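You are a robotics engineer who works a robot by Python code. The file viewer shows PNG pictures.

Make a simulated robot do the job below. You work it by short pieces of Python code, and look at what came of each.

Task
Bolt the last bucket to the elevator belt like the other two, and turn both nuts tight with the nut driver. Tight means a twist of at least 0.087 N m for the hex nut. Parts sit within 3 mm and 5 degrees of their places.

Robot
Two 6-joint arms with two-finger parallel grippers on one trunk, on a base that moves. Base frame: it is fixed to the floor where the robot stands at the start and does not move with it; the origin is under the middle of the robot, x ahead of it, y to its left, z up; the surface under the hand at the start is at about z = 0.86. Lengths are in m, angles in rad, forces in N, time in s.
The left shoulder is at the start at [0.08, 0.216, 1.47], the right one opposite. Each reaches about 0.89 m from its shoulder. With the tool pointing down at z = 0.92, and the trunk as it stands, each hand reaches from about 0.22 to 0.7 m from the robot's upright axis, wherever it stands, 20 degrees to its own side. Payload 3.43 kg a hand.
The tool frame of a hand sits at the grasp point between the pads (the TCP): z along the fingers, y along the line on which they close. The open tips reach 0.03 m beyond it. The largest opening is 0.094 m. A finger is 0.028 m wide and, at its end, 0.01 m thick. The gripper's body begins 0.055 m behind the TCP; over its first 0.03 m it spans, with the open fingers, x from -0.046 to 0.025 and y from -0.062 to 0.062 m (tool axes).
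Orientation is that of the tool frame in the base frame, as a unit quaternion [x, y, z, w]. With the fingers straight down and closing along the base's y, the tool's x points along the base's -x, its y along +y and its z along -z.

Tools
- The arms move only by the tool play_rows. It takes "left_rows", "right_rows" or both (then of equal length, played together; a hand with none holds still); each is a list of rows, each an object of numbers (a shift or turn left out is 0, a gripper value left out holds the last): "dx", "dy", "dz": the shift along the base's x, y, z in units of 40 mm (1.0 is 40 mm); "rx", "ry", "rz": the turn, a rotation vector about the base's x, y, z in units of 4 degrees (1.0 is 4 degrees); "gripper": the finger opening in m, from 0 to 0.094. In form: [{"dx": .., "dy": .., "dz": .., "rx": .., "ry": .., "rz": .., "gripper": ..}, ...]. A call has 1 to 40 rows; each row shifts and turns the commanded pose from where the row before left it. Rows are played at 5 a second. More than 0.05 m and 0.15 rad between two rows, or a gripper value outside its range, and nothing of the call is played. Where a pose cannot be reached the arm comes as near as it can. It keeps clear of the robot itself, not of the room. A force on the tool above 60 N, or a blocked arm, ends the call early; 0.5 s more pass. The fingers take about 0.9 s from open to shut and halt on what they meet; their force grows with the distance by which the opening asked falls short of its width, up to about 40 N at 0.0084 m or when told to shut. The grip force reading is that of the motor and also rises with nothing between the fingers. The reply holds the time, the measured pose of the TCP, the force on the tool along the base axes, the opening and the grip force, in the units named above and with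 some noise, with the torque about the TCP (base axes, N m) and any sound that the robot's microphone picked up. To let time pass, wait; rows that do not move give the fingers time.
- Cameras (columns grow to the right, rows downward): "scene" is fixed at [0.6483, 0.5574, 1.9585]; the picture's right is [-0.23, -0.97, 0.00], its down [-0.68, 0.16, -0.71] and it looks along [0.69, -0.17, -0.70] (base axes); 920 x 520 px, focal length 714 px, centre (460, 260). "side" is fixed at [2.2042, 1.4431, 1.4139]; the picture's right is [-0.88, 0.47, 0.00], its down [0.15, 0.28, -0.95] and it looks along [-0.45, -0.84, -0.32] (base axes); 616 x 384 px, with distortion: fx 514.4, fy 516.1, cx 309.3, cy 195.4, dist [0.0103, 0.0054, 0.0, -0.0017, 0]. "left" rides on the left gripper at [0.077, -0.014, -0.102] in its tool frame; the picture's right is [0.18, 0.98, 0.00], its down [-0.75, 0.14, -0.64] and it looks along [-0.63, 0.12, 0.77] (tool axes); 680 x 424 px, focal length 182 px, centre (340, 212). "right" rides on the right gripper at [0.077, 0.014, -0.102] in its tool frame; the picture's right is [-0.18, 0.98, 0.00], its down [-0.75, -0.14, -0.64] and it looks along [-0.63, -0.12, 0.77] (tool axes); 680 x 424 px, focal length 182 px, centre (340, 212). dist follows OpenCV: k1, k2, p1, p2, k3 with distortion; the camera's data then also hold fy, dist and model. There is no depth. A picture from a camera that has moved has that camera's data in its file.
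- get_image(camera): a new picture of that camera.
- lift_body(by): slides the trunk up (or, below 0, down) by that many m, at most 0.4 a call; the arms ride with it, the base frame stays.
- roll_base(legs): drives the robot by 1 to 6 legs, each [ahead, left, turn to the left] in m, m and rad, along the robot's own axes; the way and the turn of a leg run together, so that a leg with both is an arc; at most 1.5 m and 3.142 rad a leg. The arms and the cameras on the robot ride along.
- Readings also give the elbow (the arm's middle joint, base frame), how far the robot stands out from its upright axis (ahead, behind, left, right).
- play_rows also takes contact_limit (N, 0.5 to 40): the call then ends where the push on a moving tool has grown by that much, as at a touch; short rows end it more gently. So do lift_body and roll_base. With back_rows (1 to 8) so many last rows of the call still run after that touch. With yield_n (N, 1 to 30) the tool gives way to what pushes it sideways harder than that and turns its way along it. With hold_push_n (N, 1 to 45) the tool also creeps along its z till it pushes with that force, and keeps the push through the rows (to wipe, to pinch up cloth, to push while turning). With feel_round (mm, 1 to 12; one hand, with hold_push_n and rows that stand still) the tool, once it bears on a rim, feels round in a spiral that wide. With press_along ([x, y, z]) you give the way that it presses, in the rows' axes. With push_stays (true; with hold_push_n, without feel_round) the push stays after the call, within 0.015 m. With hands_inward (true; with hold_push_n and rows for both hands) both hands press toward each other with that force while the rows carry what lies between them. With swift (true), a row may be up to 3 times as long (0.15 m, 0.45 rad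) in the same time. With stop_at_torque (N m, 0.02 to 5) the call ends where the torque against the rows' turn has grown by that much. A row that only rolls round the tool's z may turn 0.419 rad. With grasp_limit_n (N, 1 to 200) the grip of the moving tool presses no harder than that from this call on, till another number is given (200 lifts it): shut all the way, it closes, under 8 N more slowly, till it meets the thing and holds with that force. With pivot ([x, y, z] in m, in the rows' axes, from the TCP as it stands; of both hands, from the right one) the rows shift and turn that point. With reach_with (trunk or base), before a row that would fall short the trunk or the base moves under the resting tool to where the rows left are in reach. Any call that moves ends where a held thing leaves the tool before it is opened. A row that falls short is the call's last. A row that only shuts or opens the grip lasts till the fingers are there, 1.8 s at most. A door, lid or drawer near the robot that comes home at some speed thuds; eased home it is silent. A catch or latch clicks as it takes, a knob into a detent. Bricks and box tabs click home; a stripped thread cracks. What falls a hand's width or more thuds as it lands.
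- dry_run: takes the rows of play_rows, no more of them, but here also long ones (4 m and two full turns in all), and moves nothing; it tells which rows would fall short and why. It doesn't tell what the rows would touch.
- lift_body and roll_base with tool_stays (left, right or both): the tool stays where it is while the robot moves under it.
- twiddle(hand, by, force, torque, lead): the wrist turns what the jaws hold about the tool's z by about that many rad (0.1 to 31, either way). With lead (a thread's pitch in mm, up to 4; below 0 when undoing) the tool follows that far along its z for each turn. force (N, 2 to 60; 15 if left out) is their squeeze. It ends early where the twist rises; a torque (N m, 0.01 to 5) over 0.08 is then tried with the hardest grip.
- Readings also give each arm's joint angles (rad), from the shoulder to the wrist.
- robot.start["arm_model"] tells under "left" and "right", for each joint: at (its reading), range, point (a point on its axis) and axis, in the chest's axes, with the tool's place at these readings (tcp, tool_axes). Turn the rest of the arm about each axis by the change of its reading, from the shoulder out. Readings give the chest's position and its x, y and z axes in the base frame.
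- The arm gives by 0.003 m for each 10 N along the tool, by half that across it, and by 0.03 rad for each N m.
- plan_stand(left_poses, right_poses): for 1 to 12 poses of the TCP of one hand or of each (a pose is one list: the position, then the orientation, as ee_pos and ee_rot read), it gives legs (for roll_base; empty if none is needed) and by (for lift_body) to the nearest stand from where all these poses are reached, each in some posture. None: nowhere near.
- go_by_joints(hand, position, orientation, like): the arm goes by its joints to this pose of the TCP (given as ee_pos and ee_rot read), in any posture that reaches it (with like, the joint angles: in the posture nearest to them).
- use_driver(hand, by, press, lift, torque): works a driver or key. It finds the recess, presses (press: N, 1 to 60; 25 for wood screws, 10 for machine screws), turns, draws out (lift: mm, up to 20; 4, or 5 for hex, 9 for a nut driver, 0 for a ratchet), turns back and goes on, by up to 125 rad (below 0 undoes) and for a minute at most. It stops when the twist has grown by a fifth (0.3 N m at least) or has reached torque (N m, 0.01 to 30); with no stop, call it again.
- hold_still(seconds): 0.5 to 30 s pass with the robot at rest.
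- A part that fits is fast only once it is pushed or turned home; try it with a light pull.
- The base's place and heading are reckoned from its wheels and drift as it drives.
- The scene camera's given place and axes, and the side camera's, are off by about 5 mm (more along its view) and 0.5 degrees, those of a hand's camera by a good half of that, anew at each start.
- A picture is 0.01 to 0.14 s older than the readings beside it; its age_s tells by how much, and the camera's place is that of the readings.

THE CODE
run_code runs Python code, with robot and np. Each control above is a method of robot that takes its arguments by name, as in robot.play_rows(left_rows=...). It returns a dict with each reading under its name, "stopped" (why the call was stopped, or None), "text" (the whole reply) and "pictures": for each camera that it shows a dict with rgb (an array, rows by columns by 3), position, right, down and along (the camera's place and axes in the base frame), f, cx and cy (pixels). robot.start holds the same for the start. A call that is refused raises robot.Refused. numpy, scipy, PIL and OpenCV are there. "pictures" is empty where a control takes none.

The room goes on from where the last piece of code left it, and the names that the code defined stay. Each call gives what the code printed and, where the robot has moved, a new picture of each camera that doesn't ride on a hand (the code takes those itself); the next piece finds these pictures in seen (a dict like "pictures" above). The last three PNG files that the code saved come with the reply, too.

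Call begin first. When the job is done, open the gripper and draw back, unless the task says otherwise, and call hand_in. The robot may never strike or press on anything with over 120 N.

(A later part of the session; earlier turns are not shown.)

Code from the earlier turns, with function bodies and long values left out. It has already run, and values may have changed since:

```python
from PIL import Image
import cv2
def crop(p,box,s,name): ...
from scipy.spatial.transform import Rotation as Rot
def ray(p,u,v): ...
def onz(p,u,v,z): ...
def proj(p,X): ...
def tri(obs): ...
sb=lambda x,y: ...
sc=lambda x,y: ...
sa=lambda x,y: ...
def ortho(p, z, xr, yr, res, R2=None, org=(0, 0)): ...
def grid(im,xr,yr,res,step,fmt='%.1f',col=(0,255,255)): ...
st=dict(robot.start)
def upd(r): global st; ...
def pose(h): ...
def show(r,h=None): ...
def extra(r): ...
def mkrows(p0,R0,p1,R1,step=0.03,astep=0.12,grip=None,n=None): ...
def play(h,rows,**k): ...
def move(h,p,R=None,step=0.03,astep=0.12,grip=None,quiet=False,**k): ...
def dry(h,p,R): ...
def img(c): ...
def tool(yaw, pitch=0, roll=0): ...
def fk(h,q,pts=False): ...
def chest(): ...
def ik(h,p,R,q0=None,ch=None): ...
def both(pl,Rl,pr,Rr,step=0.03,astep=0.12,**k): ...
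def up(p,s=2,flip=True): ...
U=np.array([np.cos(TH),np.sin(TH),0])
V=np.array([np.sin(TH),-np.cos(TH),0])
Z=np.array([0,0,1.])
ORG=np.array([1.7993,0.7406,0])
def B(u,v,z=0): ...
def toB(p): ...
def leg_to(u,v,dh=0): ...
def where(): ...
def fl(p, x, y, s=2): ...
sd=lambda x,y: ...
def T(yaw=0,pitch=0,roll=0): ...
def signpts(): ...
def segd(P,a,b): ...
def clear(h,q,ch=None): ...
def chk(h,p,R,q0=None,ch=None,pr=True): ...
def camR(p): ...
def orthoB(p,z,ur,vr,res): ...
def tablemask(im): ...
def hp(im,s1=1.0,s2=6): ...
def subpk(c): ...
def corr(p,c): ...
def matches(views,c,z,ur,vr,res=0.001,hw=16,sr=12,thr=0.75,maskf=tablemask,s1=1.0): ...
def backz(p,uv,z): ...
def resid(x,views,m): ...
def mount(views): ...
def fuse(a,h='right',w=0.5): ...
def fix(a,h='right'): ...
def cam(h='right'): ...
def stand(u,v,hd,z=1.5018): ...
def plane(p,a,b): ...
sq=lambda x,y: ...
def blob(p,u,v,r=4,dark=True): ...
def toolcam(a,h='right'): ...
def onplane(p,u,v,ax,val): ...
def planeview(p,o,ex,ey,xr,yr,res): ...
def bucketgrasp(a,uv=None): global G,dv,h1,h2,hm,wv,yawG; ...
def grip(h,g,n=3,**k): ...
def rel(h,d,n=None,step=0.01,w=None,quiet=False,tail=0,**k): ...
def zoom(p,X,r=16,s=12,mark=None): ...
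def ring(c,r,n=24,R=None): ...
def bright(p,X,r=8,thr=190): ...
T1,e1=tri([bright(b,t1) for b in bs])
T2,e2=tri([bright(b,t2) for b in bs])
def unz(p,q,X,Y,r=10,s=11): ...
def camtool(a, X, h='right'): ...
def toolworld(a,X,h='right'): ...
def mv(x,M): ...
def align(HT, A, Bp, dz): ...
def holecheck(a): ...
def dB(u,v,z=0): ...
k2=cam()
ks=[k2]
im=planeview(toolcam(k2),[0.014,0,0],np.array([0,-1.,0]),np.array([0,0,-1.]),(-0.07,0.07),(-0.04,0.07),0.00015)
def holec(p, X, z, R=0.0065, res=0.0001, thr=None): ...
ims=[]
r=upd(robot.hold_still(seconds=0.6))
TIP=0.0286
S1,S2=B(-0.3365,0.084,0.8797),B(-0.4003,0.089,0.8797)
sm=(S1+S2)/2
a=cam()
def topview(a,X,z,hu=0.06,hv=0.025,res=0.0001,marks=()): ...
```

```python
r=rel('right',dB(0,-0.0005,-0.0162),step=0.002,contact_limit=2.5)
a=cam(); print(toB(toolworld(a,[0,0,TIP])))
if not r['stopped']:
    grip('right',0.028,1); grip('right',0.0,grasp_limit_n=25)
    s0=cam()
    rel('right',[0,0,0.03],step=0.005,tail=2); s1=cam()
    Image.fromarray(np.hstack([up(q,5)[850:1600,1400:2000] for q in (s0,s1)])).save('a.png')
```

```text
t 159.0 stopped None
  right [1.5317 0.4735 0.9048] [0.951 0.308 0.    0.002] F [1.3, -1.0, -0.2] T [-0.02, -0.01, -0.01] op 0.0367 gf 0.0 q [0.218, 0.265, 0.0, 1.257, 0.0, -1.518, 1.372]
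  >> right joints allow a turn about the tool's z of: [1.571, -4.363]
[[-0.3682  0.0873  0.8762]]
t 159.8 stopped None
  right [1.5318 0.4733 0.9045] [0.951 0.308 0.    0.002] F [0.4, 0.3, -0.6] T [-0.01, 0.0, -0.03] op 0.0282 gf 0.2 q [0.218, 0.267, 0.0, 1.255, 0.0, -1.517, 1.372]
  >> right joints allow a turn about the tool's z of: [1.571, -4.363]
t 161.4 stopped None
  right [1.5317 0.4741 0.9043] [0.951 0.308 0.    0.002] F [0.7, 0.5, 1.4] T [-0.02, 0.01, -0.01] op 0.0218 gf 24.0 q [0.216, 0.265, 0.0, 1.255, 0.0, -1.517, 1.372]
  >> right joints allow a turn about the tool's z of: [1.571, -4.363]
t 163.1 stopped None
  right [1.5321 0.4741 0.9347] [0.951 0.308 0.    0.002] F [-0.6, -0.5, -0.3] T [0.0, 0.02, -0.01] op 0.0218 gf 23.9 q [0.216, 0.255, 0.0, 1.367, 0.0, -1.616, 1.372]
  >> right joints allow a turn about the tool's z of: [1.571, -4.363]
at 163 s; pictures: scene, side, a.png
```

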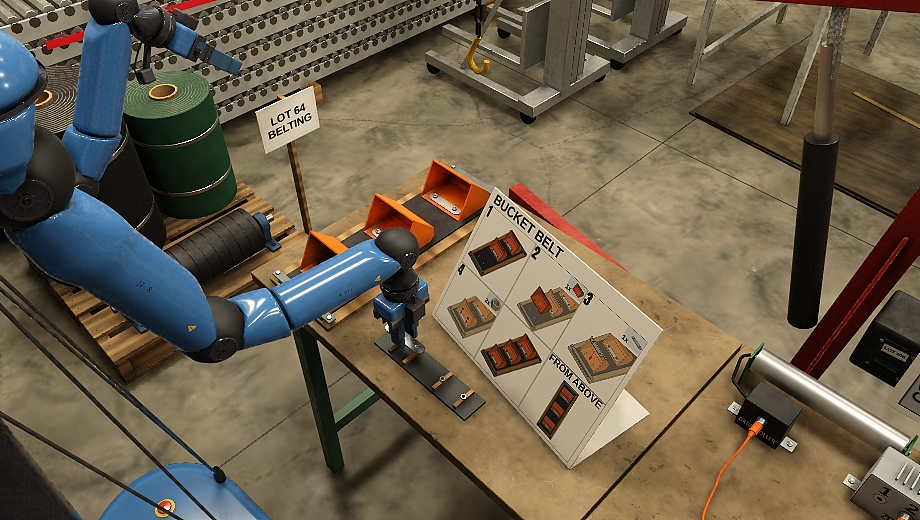

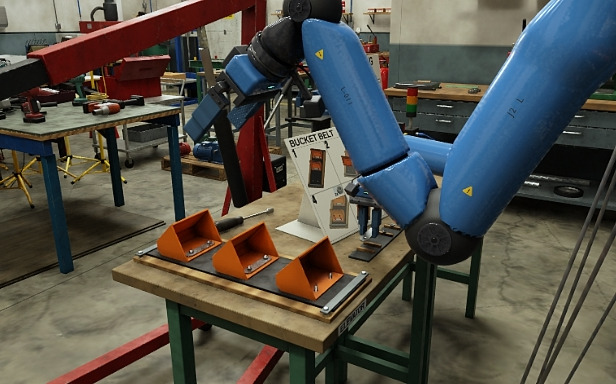

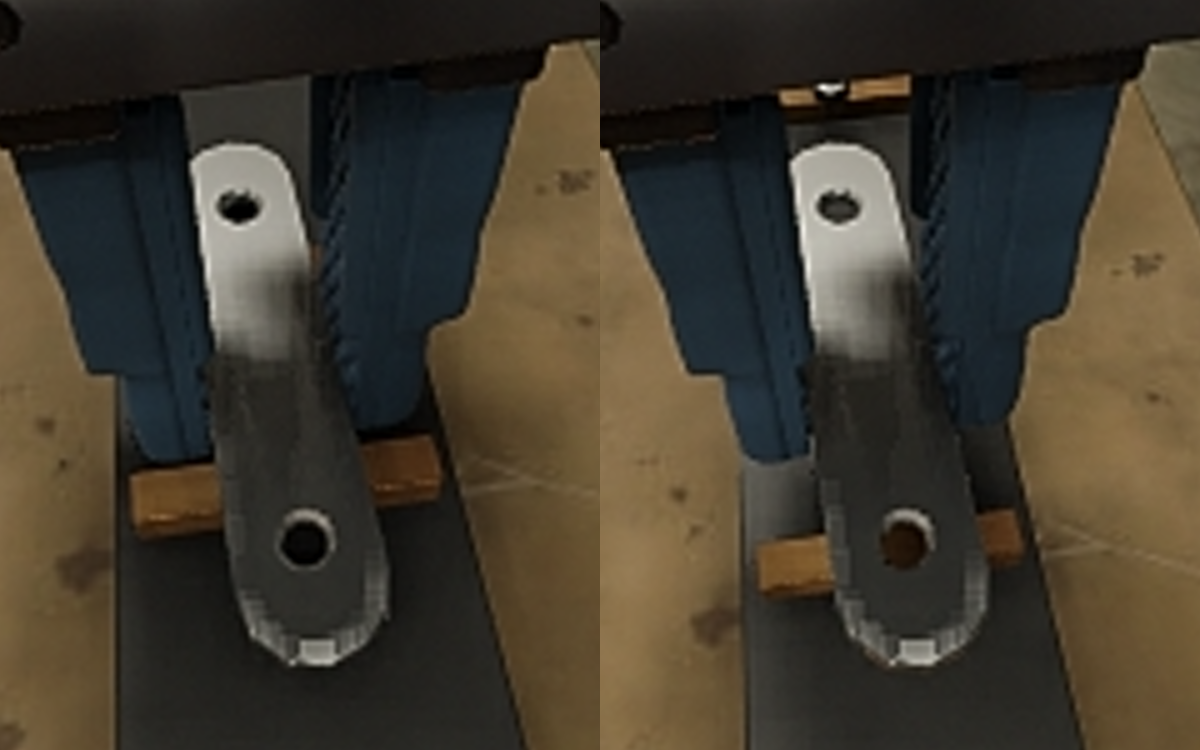

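```python
tc=toolcam(s1)
ST=np.array([onplane(tc,*fl(s1,1707,1388,5)[1:],2,0.0246),onplane(tc,*fl(s1,1640,1056,5)[1:],2,0.0246)]); print(ST,np.linalg.norm(ST[0]-ST[1]))
ST=tc['position']+(ST-tc['position'])*0.064/np.linalg.norm(ST[0]-ST[1]); print(ST)
YB=1.45; bm=(T1+T2)/2
Rs=T(YB,12,90); print(toB(ORG+Rs.apply([1,0,0])),toB(ORG+Rs.apply([0,0,1])))
d0=Rs.apply(ST[1]-ST[0]); d1=T2-T1; dy=np.degrees(np.arctan2(d1[1],d1[0])-np.arctan2(d0[1],d0[0])); print(dy)
Rs=T(YB+dy,12,90)
def stripat(dz,dv_=0): return bm+Z*dz+V*dv_-Rs.apply(ST.mean(0))
chk('right',stripat(0.01),Rs)
move('right',B(-0.33,0.02,0.97),None,step=0.02,quiet=True)
move('right',stripat(0.045,-0.05),Rs,step=0.02,quiet=True)
move('right',stripat(0.013,-0.025),Rs,step=0.008,quiet=True,contact_limit=3)
a=cam(); Image.fromarray(up(a,4)[600:1400,900:1900]).save('a.png')
o1=toB(onz(*bright(a,T1,thr=150),0.896));print(o1,toB(T1))
crop(img('side'),(250,200,380,330),6,'b.png')
```

```text
[[ 0.0305 -0.0003  0.0246]
 [-0.0335  0.0002  0.0246]] 0.06404711369755416
[[ 0.0306 -0.0003  0.0245]
 [-0.0334  0.0002  0.0245]]
[ 0.9997 -0.0253 -0.    ] [ 0.0053  0.2078 -0.9781]
-0.5270837308943769
[-0.1194  0.0701  0.9302] [-0.3699  0.2093  0.      1.3992 -0.0913 -1.4199  2.0241] err 0.0000 margin 0.59 {'upper': 0.476, 'fore': 0.31, 'hand': 0.223, 'cam': 0.346, 'tip': 0.196}
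[-0.0891  0.0746  0.896 ] [-0.0888  0.0744  0.896 ]
at 170 s; pictures: scene, side, a.png, b.png
```

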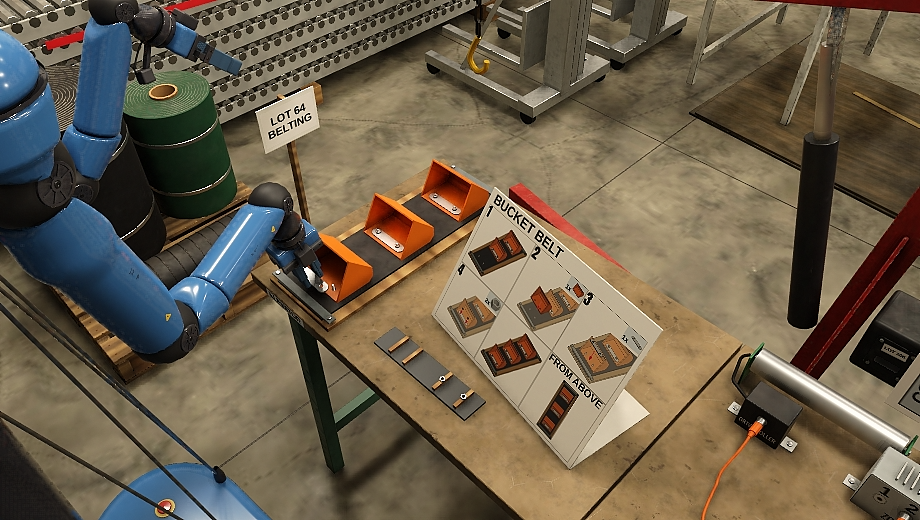

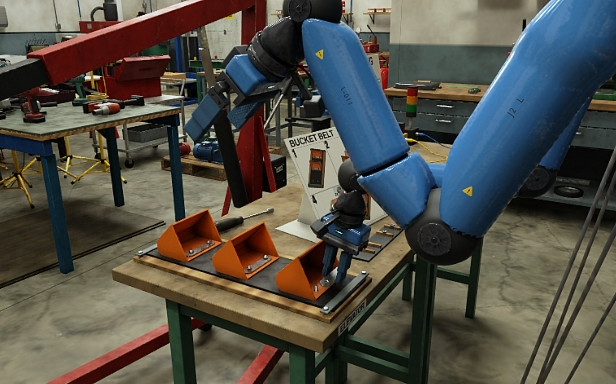

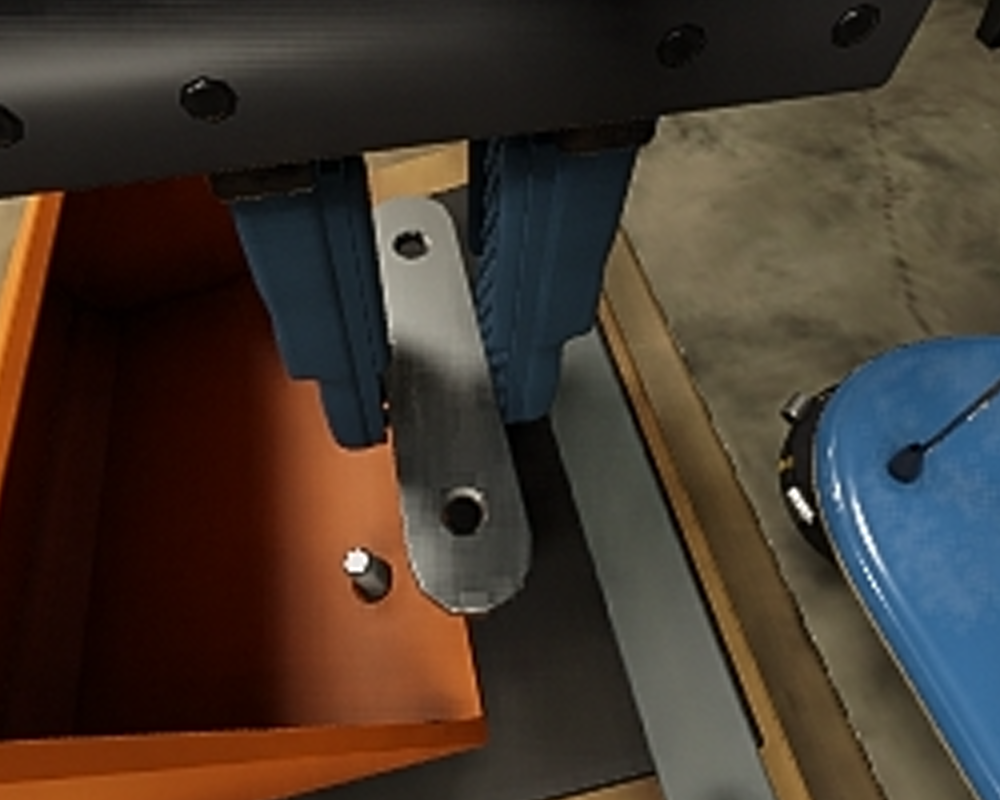

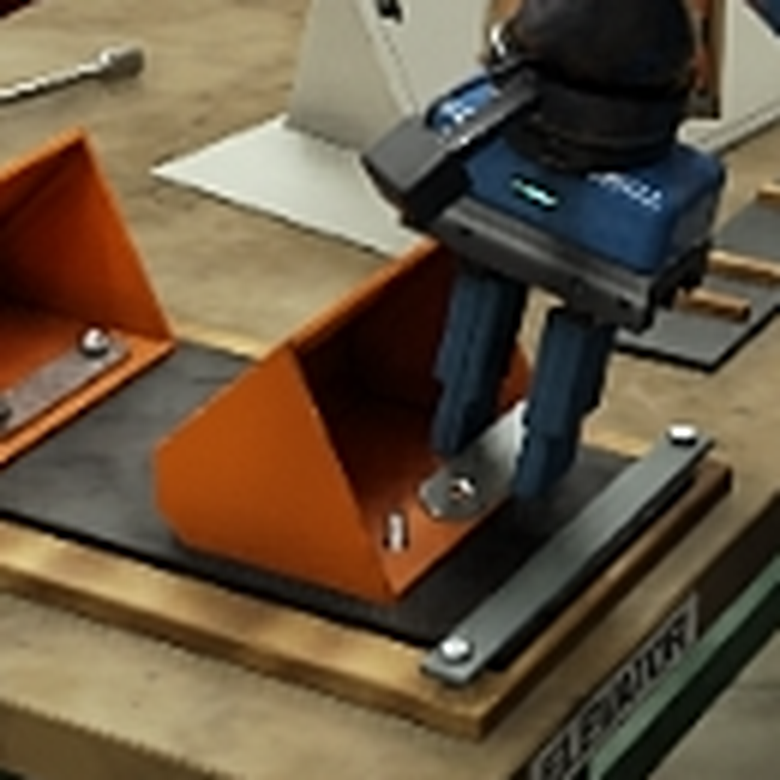

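```python
r=move('right',stripat(0.0065),Rs,step=0.004,contact_limit=2.5)
HT=ST
a=cam(); Image.fromarray(holecheck(a)).save('a.png'); crop(img('side'),(250,200,380,330),6,'b.png')
```

```text
t 172.3 stopped None
  right [1.7336 0.6183 0.9262] [0.955 0.278 0.03  0.102] F [-0.2, 0.3, -0.4] T [-0.02, 0.04, 0.0] op 0.0218 gf 23.4 q [-0.372, 0.208, 0.0, 1.395, -0.091, -1.41, 2.026]
  >> right joints allow a turn about the tool's z of: [0.873, -4.887]
holes [[-0.0887  0.0737  0.9026]
 [-0.1527  0.0752  0.9025]] 
  to bolts [[-0.0001  0.0007 -0.0065]
 [-0.0001  0.0007 -0.0061]]
at 172 s; pictures: scene, side, a.png, b.png
```

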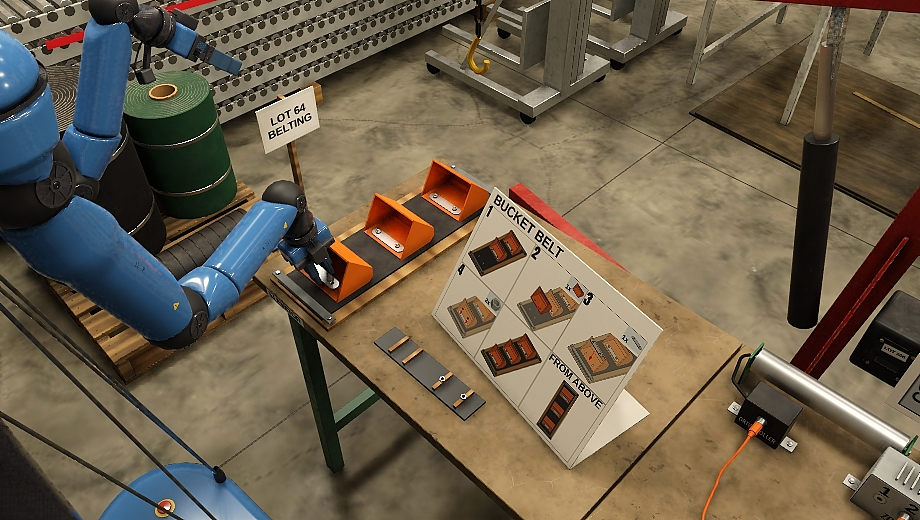

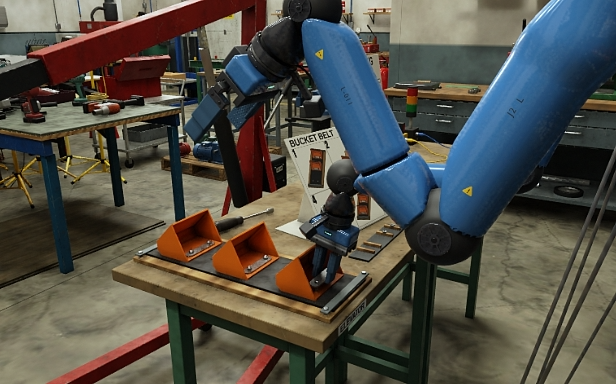

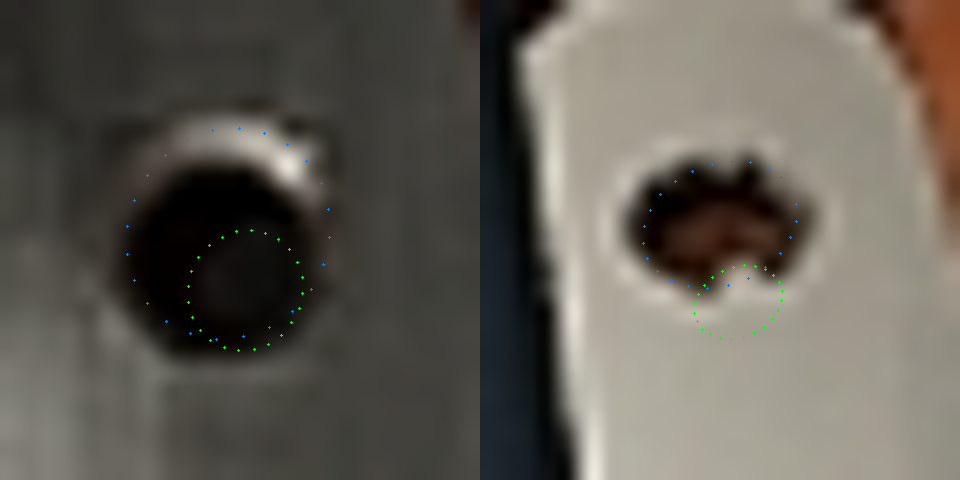

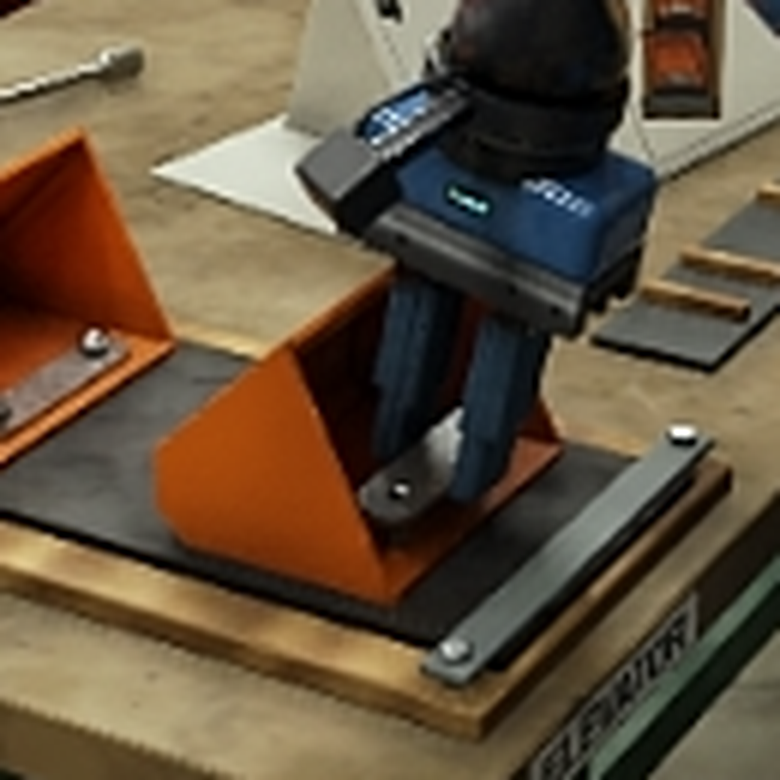

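```python
rel('right',dB(0,0.0004,0),quiet=True)
r=rel('right',[0,0,-0.016],step=0.001,contact_limit=2.5)
r=upd(robot.hold_still(seconds=0.6)); show(r,'right')
a=cam(); Image.fromarray(holecheck(a)).save('a.png'); Image.fromarray(up(a,5)[850:1600,1300:2100]).save('b.png'); crop(img('side'),(250,200,380,330),6,'c.png')
```

```text
t 174.2 stopped stopped in row 5 (right hand): the force on the tool changed by as much as was asked; the commanded pose now lies on the row's line, as far along as the tool got
  right [1.7322 0.6186 0.9222] [0.954 0.279 0.03  0.102] F [-0.6, 1.0, -0.7] T [0.01, -0.01, 0.0] op 0.0218 gf 23.8 q [-0.37, 0.208, 0.0, 1.382, -0.091, -1.398, 2.025]
  >> right joints allow a turn about the tool's z of: [0.873, -4.887] | stopped in row 5 (right hand): the force on the tool changed by as much as was asked; the commanded pose now lies on the row's line, as far along as the tool got
t 174.8 stopped None
  right [1.7322 0.6186 0.9221] [0.954 0.279 0.03  0.102] F [-0.2, 0.0, 0.0] T [0.03, -0.03, -0.02] op 0.0218 gf 23.6 q [-0.37, 0.208, 0.0, 1.382, -0.091, -1.398, 2.025]
holes [[-0.0897  0.0732  0.8986]
 [-0.1537  0.0748  0.8986]] 
  to bolts [[ 0.001   0.0012 -0.0025]
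 [ 0.001   0.0011 -0.0021]]
at 175 s; pictures: scene, side, a.png, b.png, c.png
```

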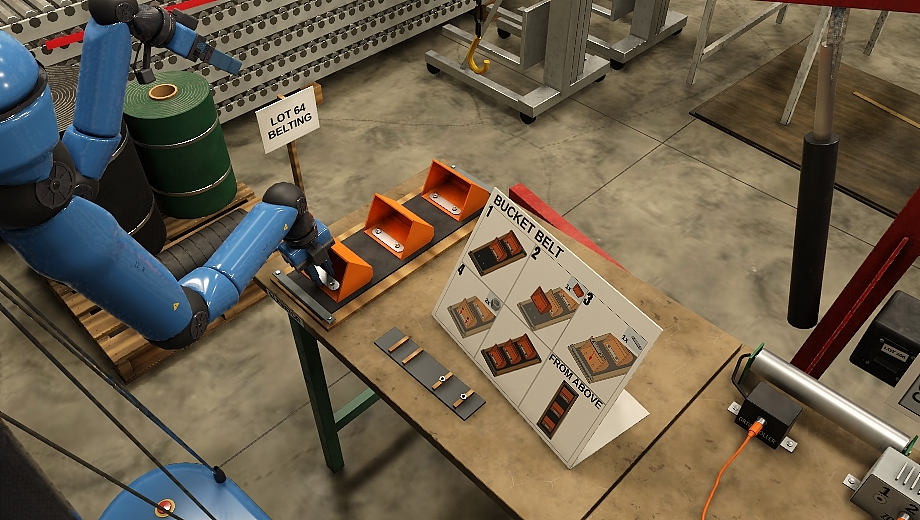

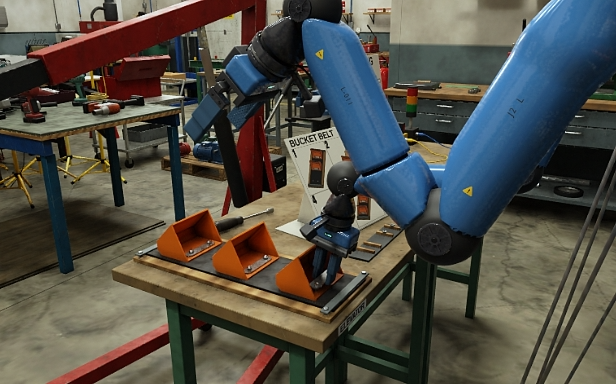

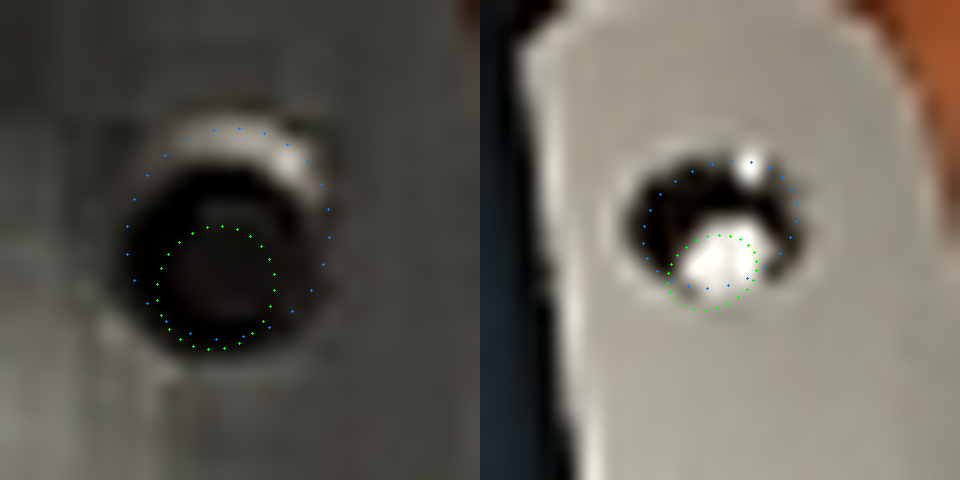

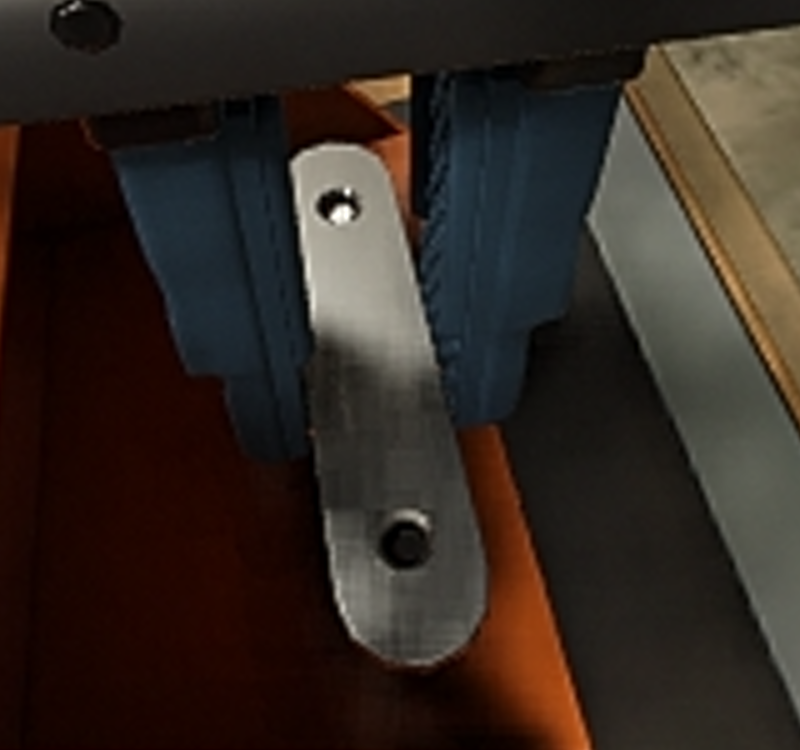

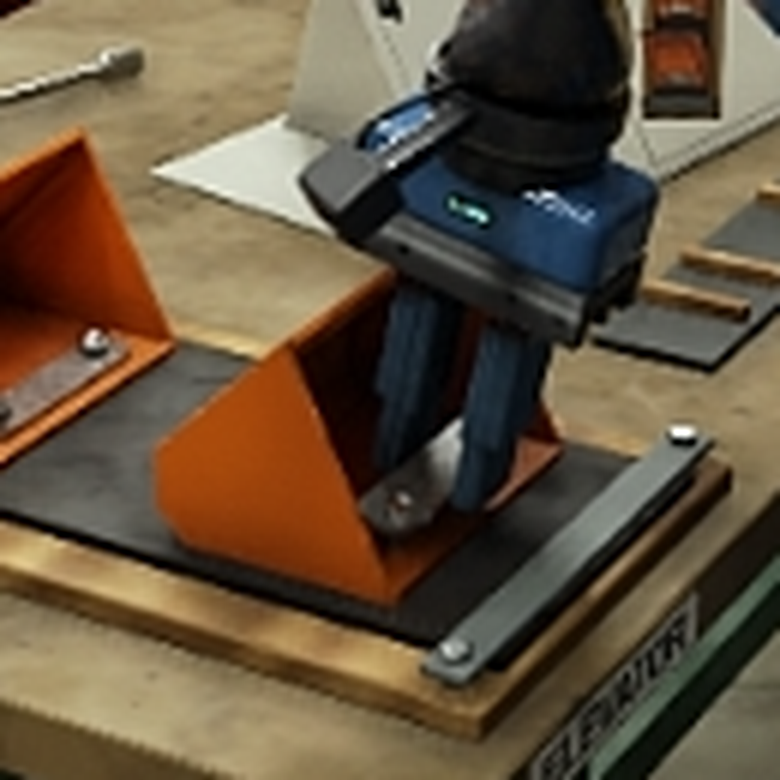

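```python
def probe(h,d,n,lim=4,pr=True):
    for i in range(n):
        r=play(h,mkrows(np.zeros(3),Rot.identity(),d,Rot.identity(),n=1)+[{}]*4)
        f=np.array(r[h+'_wrist_force'])
        if pr: print(i,toB(pose(h)[0]),'F(u,v,z)',np.round([f@U,f@V,f[2]],1),'T',r[h+'_wrist_torque'],r['stopped'] or '')
        if np.linalg.norm(f)>lim or r['stopped']: break
    return r
r=probe('right',[0,0,-0.001],12,3)
a=cam(); Image.fromarray(holecheck(a)).save('a.png'); Image.fromarray(up(a,5)[850:1600,1300:2100]).save('b.png')
```

```text
0 [-0.1211  0.0688  0.922 ] F(u,v,z) [ 0.3 -0.4  0.8] T [0.02, -0.03, 0.01] 
1 [-0.1197  0.0704  0.922 ] F(u,v,z) [-0.6 -0.9 -0.9] T [0.01, 0.01, 0.0] 
2 [-0.1198  0.0706  0.9217] F(u,v,z) [ 1.1 -2.1  0.4] T [0.07, 0.02, 0.08] 
3 [-0.1194  0.0687  0.9194] F(u,v,z) [ 0.3 -1.   0.5] T [0.04, 0.03, 0.05] 
4 [-0.1199  0.0689  0.9183] F(u,v,z) [-0.3 -0.8 -0.8] T [0.04, 0.03, 0.04] 
5 [-0.12    0.0689  0.9182] F(u,v,z) [ 0.1 -2.1  0.6] T [0.09, 0.03, 0.07] 
6 [-0.1192  0.0692  0.9176] F(u,v,z) [ 1.  -3.3  0.9] T [0.07, 0.02, 0.11] 
holes [[-0.0883  0.0734  0.8935]
 [-0.1523  0.0751  0.8934]] 
  to bolts [[-0.0005  0.001   0.0026]
 [-0.0005  0.0008  0.003 ]]
at 183 s; pictures: scene, side, a.png, b.png
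```

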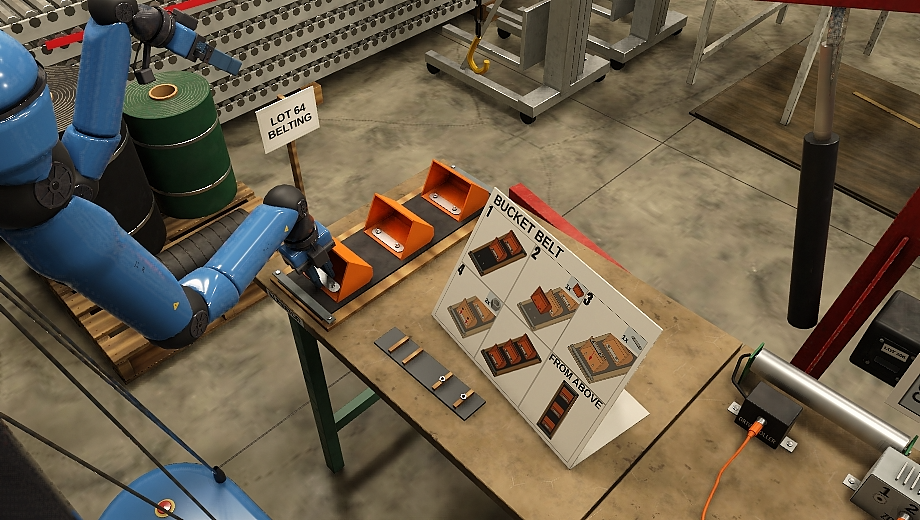

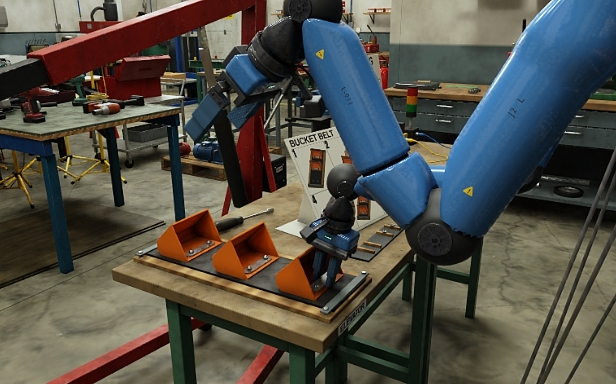

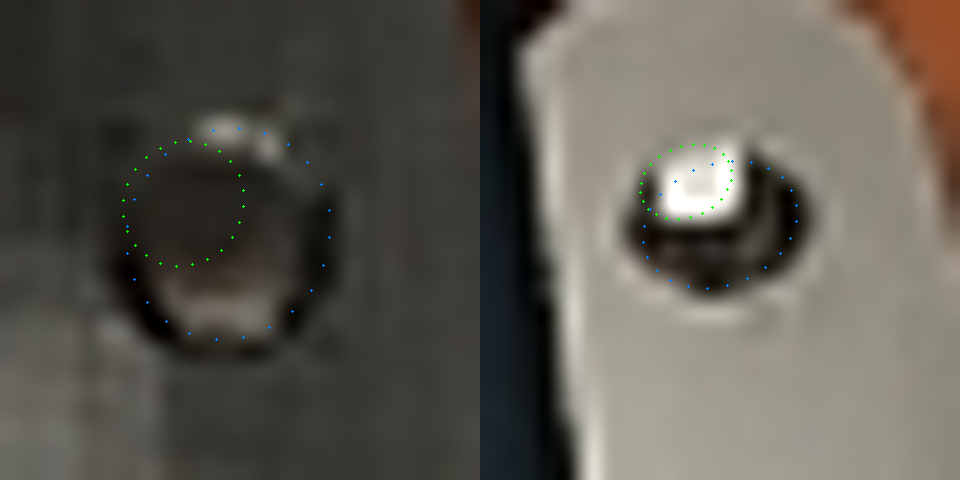

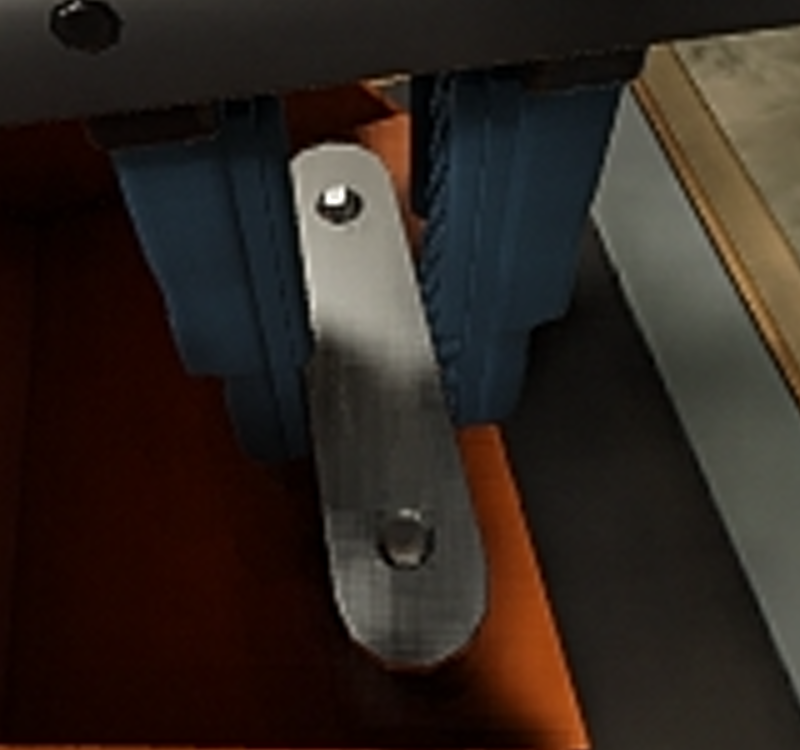

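```python
pv=pose('right')[1].apply(ST.mean(0))
w=(T(YB,7)*T(YB,12).inv()).as_rotvec()
r=rel('right',dB(0,-0.0005,0),n=5,w=w,tail=3,pivot=list(map(float,pv)))
r=probe('right',[0,0,-0.001],8,3.5)
a=cam(); Image.fromarray(holecheck(a)).save('a.png'); Image.fromarray(up(a,5)[850:1600,1300:2100]).save('b.png')
```

```text
t 184.2 stopped None
  right [1.7338 0.6181 0.9173] [0.958 0.279 0.016 0.06 ] F [-0.5, 0.6, -0.4] T [0.0, -0.01, -0.02] op 0.0218 gf 23.8 q [-0.354, 0.262, 0.0, 1.297, -0.058, -1.445, 2.007]
  >> right joints allow a turn about the tool's z of: [0.873, -4.887]
0 [-0.12    0.0704  0.9168] F(u,v,z) [-0.7  0.3  0.1] T [-0.01, 0.03, 0.0] 
1 [-0.12    0.0707  0.9153] F(u,v,z) [ 0.1 -0.1  0.1] T [-0.02, -0.03, -0.02] 
2 [-0.1197  0.071   0.9141] F(u,v,z) [-0.2 -0.7  0.2] T [0.03, 0.0, 0.01] 
3 [-0.1194  0.0708  0.914 ] F(u,v,z) [-0.6  1.2  3.2] T [0.06, 0.04, 0.0] 
4 [-0.1194  0.0707  0.914 ] F(u,v,z) [-1.3  1.9  4.8] T [0.04, 0.04, -0.02] 
holes [[-0.0887  0.0729  0.8893]
 [-0.1527  0.0745  0.8894]] 
  to bolts [[-0.      0.0015  0.0068]
 [-0.      0.0015  0.0071]]
at 190 s; pictures: scene, side, a.png, b.png
```

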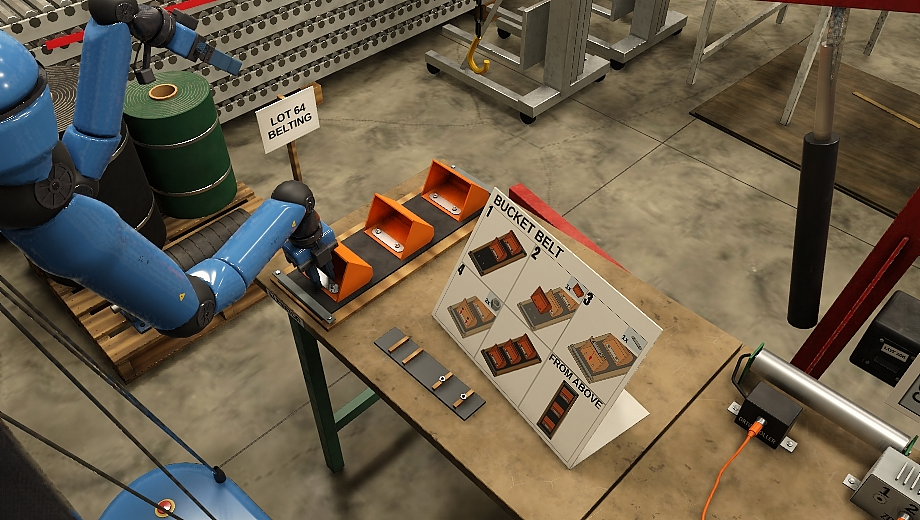

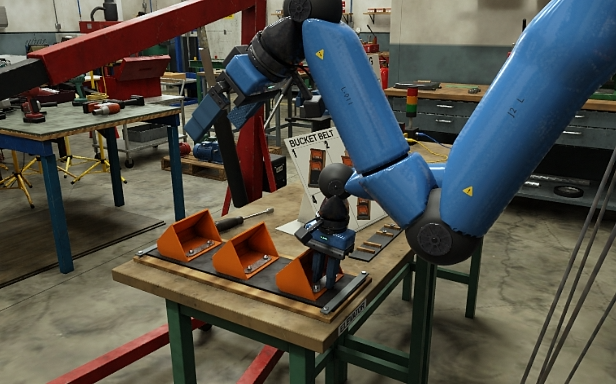

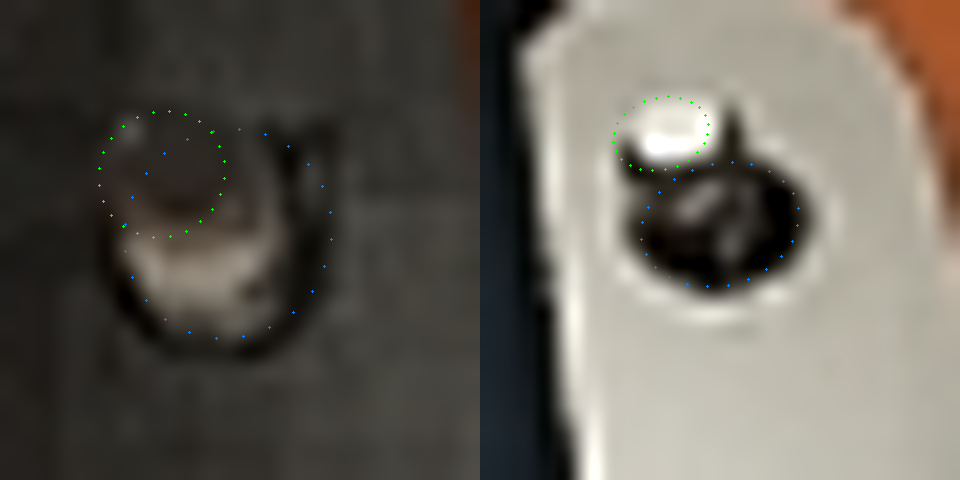

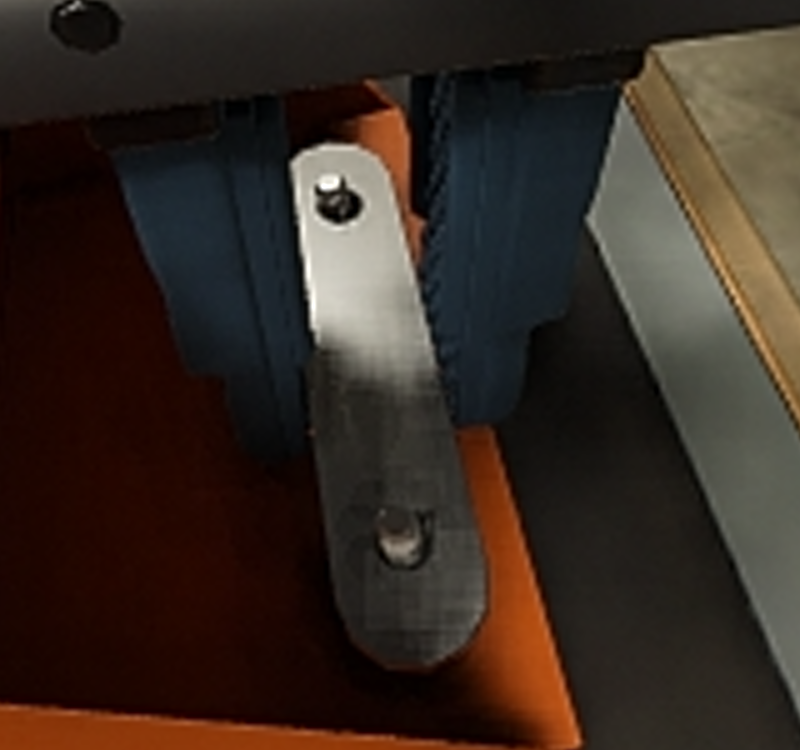

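```python
rel('right',[0,0,0.0015],quiet=True)
grip('right',0.028)
zt=pose('right')[1].apply([0,0,1])
rel('right',-zt*0.02,step=0.004,quiet=True,contact_limit=4)
rel('right',dB(0,-0.03,0.02),step=0.008,quiet=True)
a=cam()
move('right',B(-0.12,0.06,0.96),T(YB),quiet=True,step=0.015); m1=cam()
move('right',B(-0.12,0.22,1.04),T(YB),quiet=True,step=0.015) if 0 else None
Image.fromarray(np.hstack([up(a,5)[850:1600,1200:2000],up(m1,5)[850:1600,1300:2100]])).save('a.png'); crop(img('side'),(200,200,380,330),6,'b.png')
```

```text
t 191.5 stopped None
  right [1.7337 0.6177 0.9139] [0.958 0.279 0.018 0.06 ] F [0.9, -0.6, 0.9] T [0.0, 0.01, 0.0] op 0.0279 gf 0.1 q [-0.353, 0.26, 0.0, 1.29, -0.054, -1.435, 2.007]
  >> right joints allow a turn about the tool's z of: [0.873, -4.887]
at 198 s; pictures: scene, side, a.png, b.png
```

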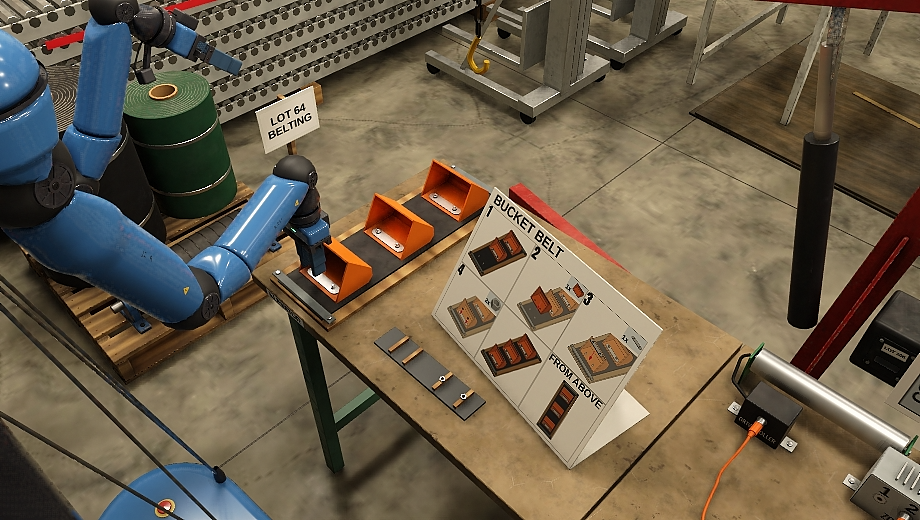

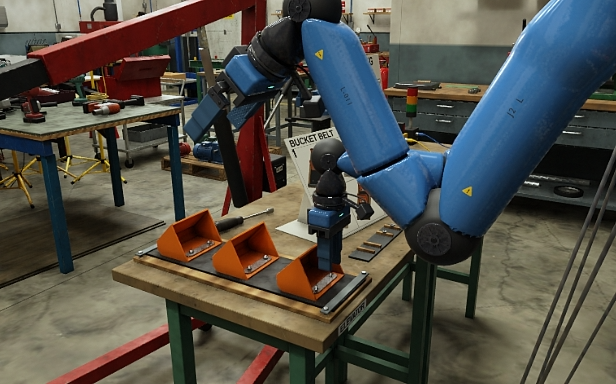

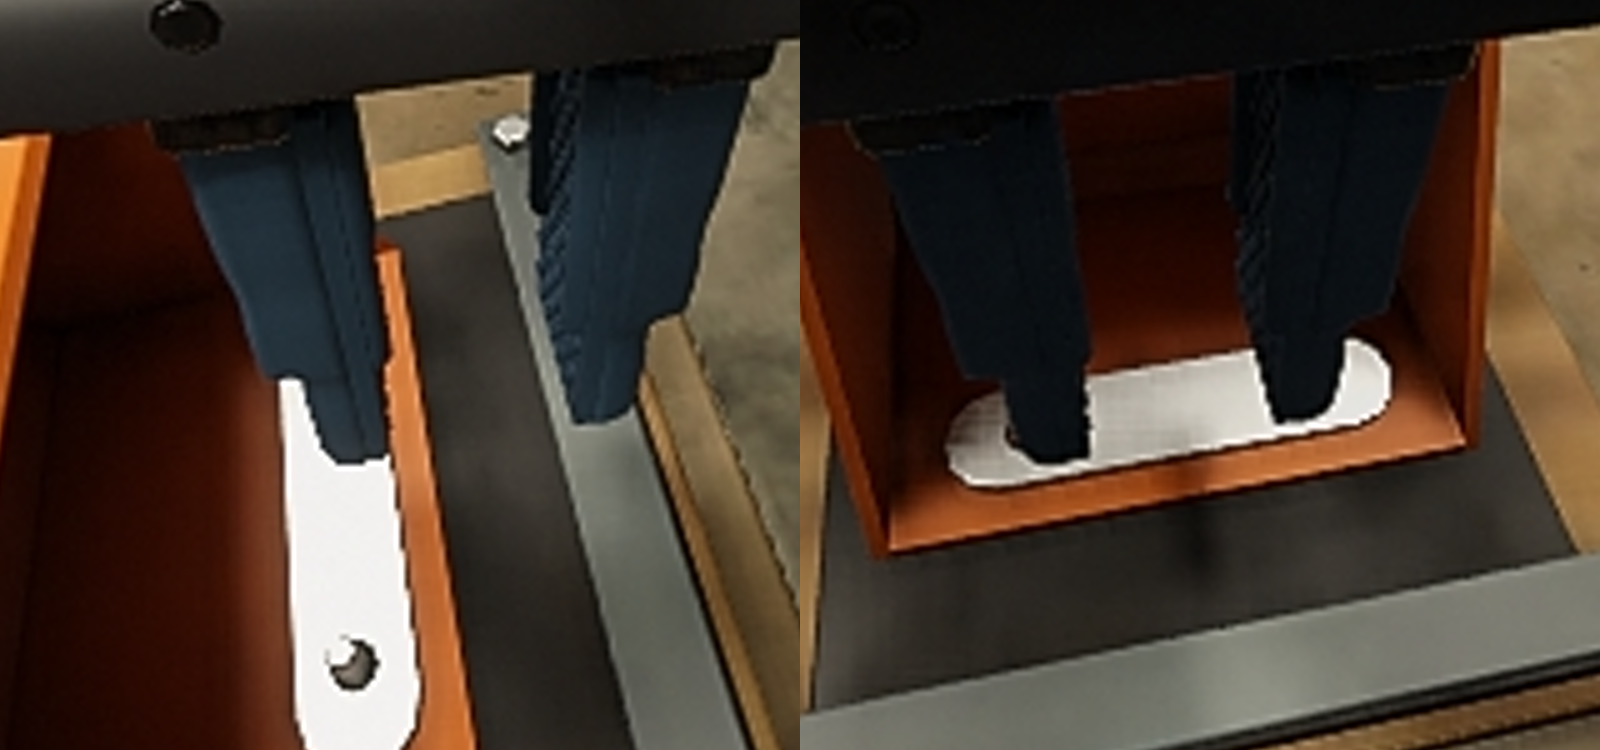

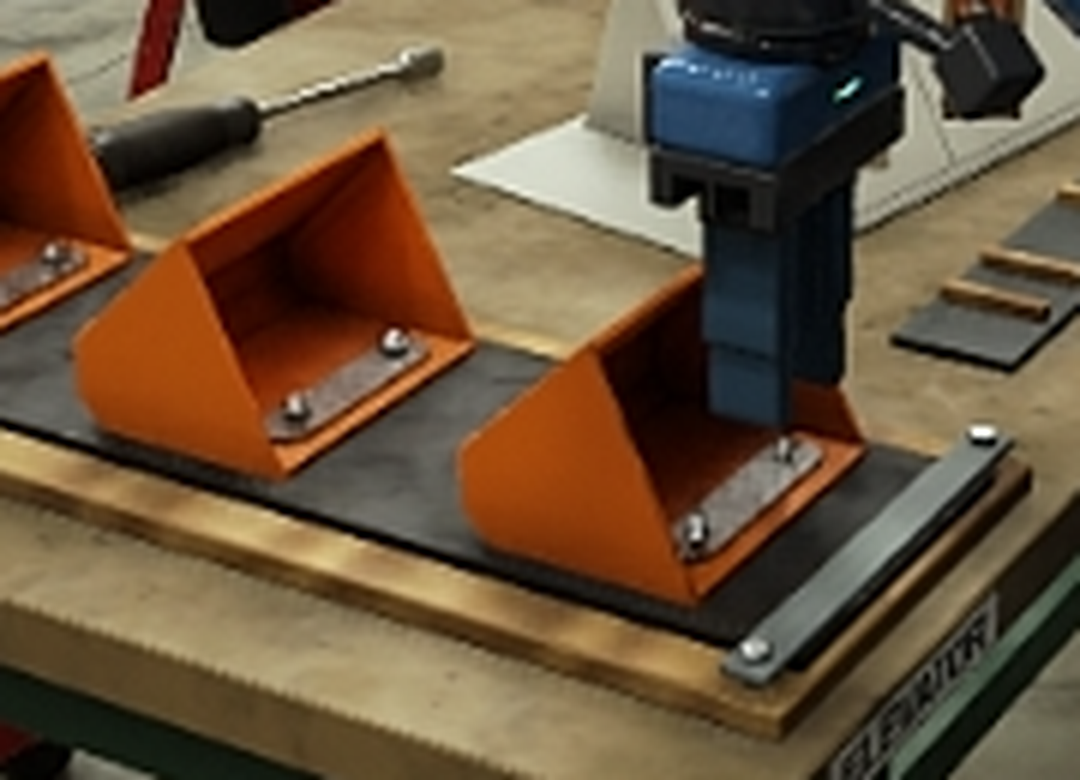

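```python
ms=[]
for p,R in [(B(-0.12,0.10,1.02),T(YB)),(B(-0.12,0.075,1.02),T(YB-90)),(B(-0.12,0.075,1.02),T(YB+90))]:
    if not ms: move('right',B(-0.12,0.06,1.02),None,quiet=True,grip=0.06)
    move('right',p,R,quiet=True,astep=0.14); ms.append(cam())
cB=B(-0.1208,0.085,0)
Image.fromarray(np.vstack([np.hstack([topview(k,cB,z,0.075,0.04,0.00025,marks=[(np.array([T1,T2]),(255,0,0)),(ring(T1,0.003),(255,0,0)),(ring(T2,0.003),(255,0,0))]) for z in (0.8855,0.967)]) for k in ms])).save('a.png')
```

```text
at 205 s; pictures: scene, side, a.png
```

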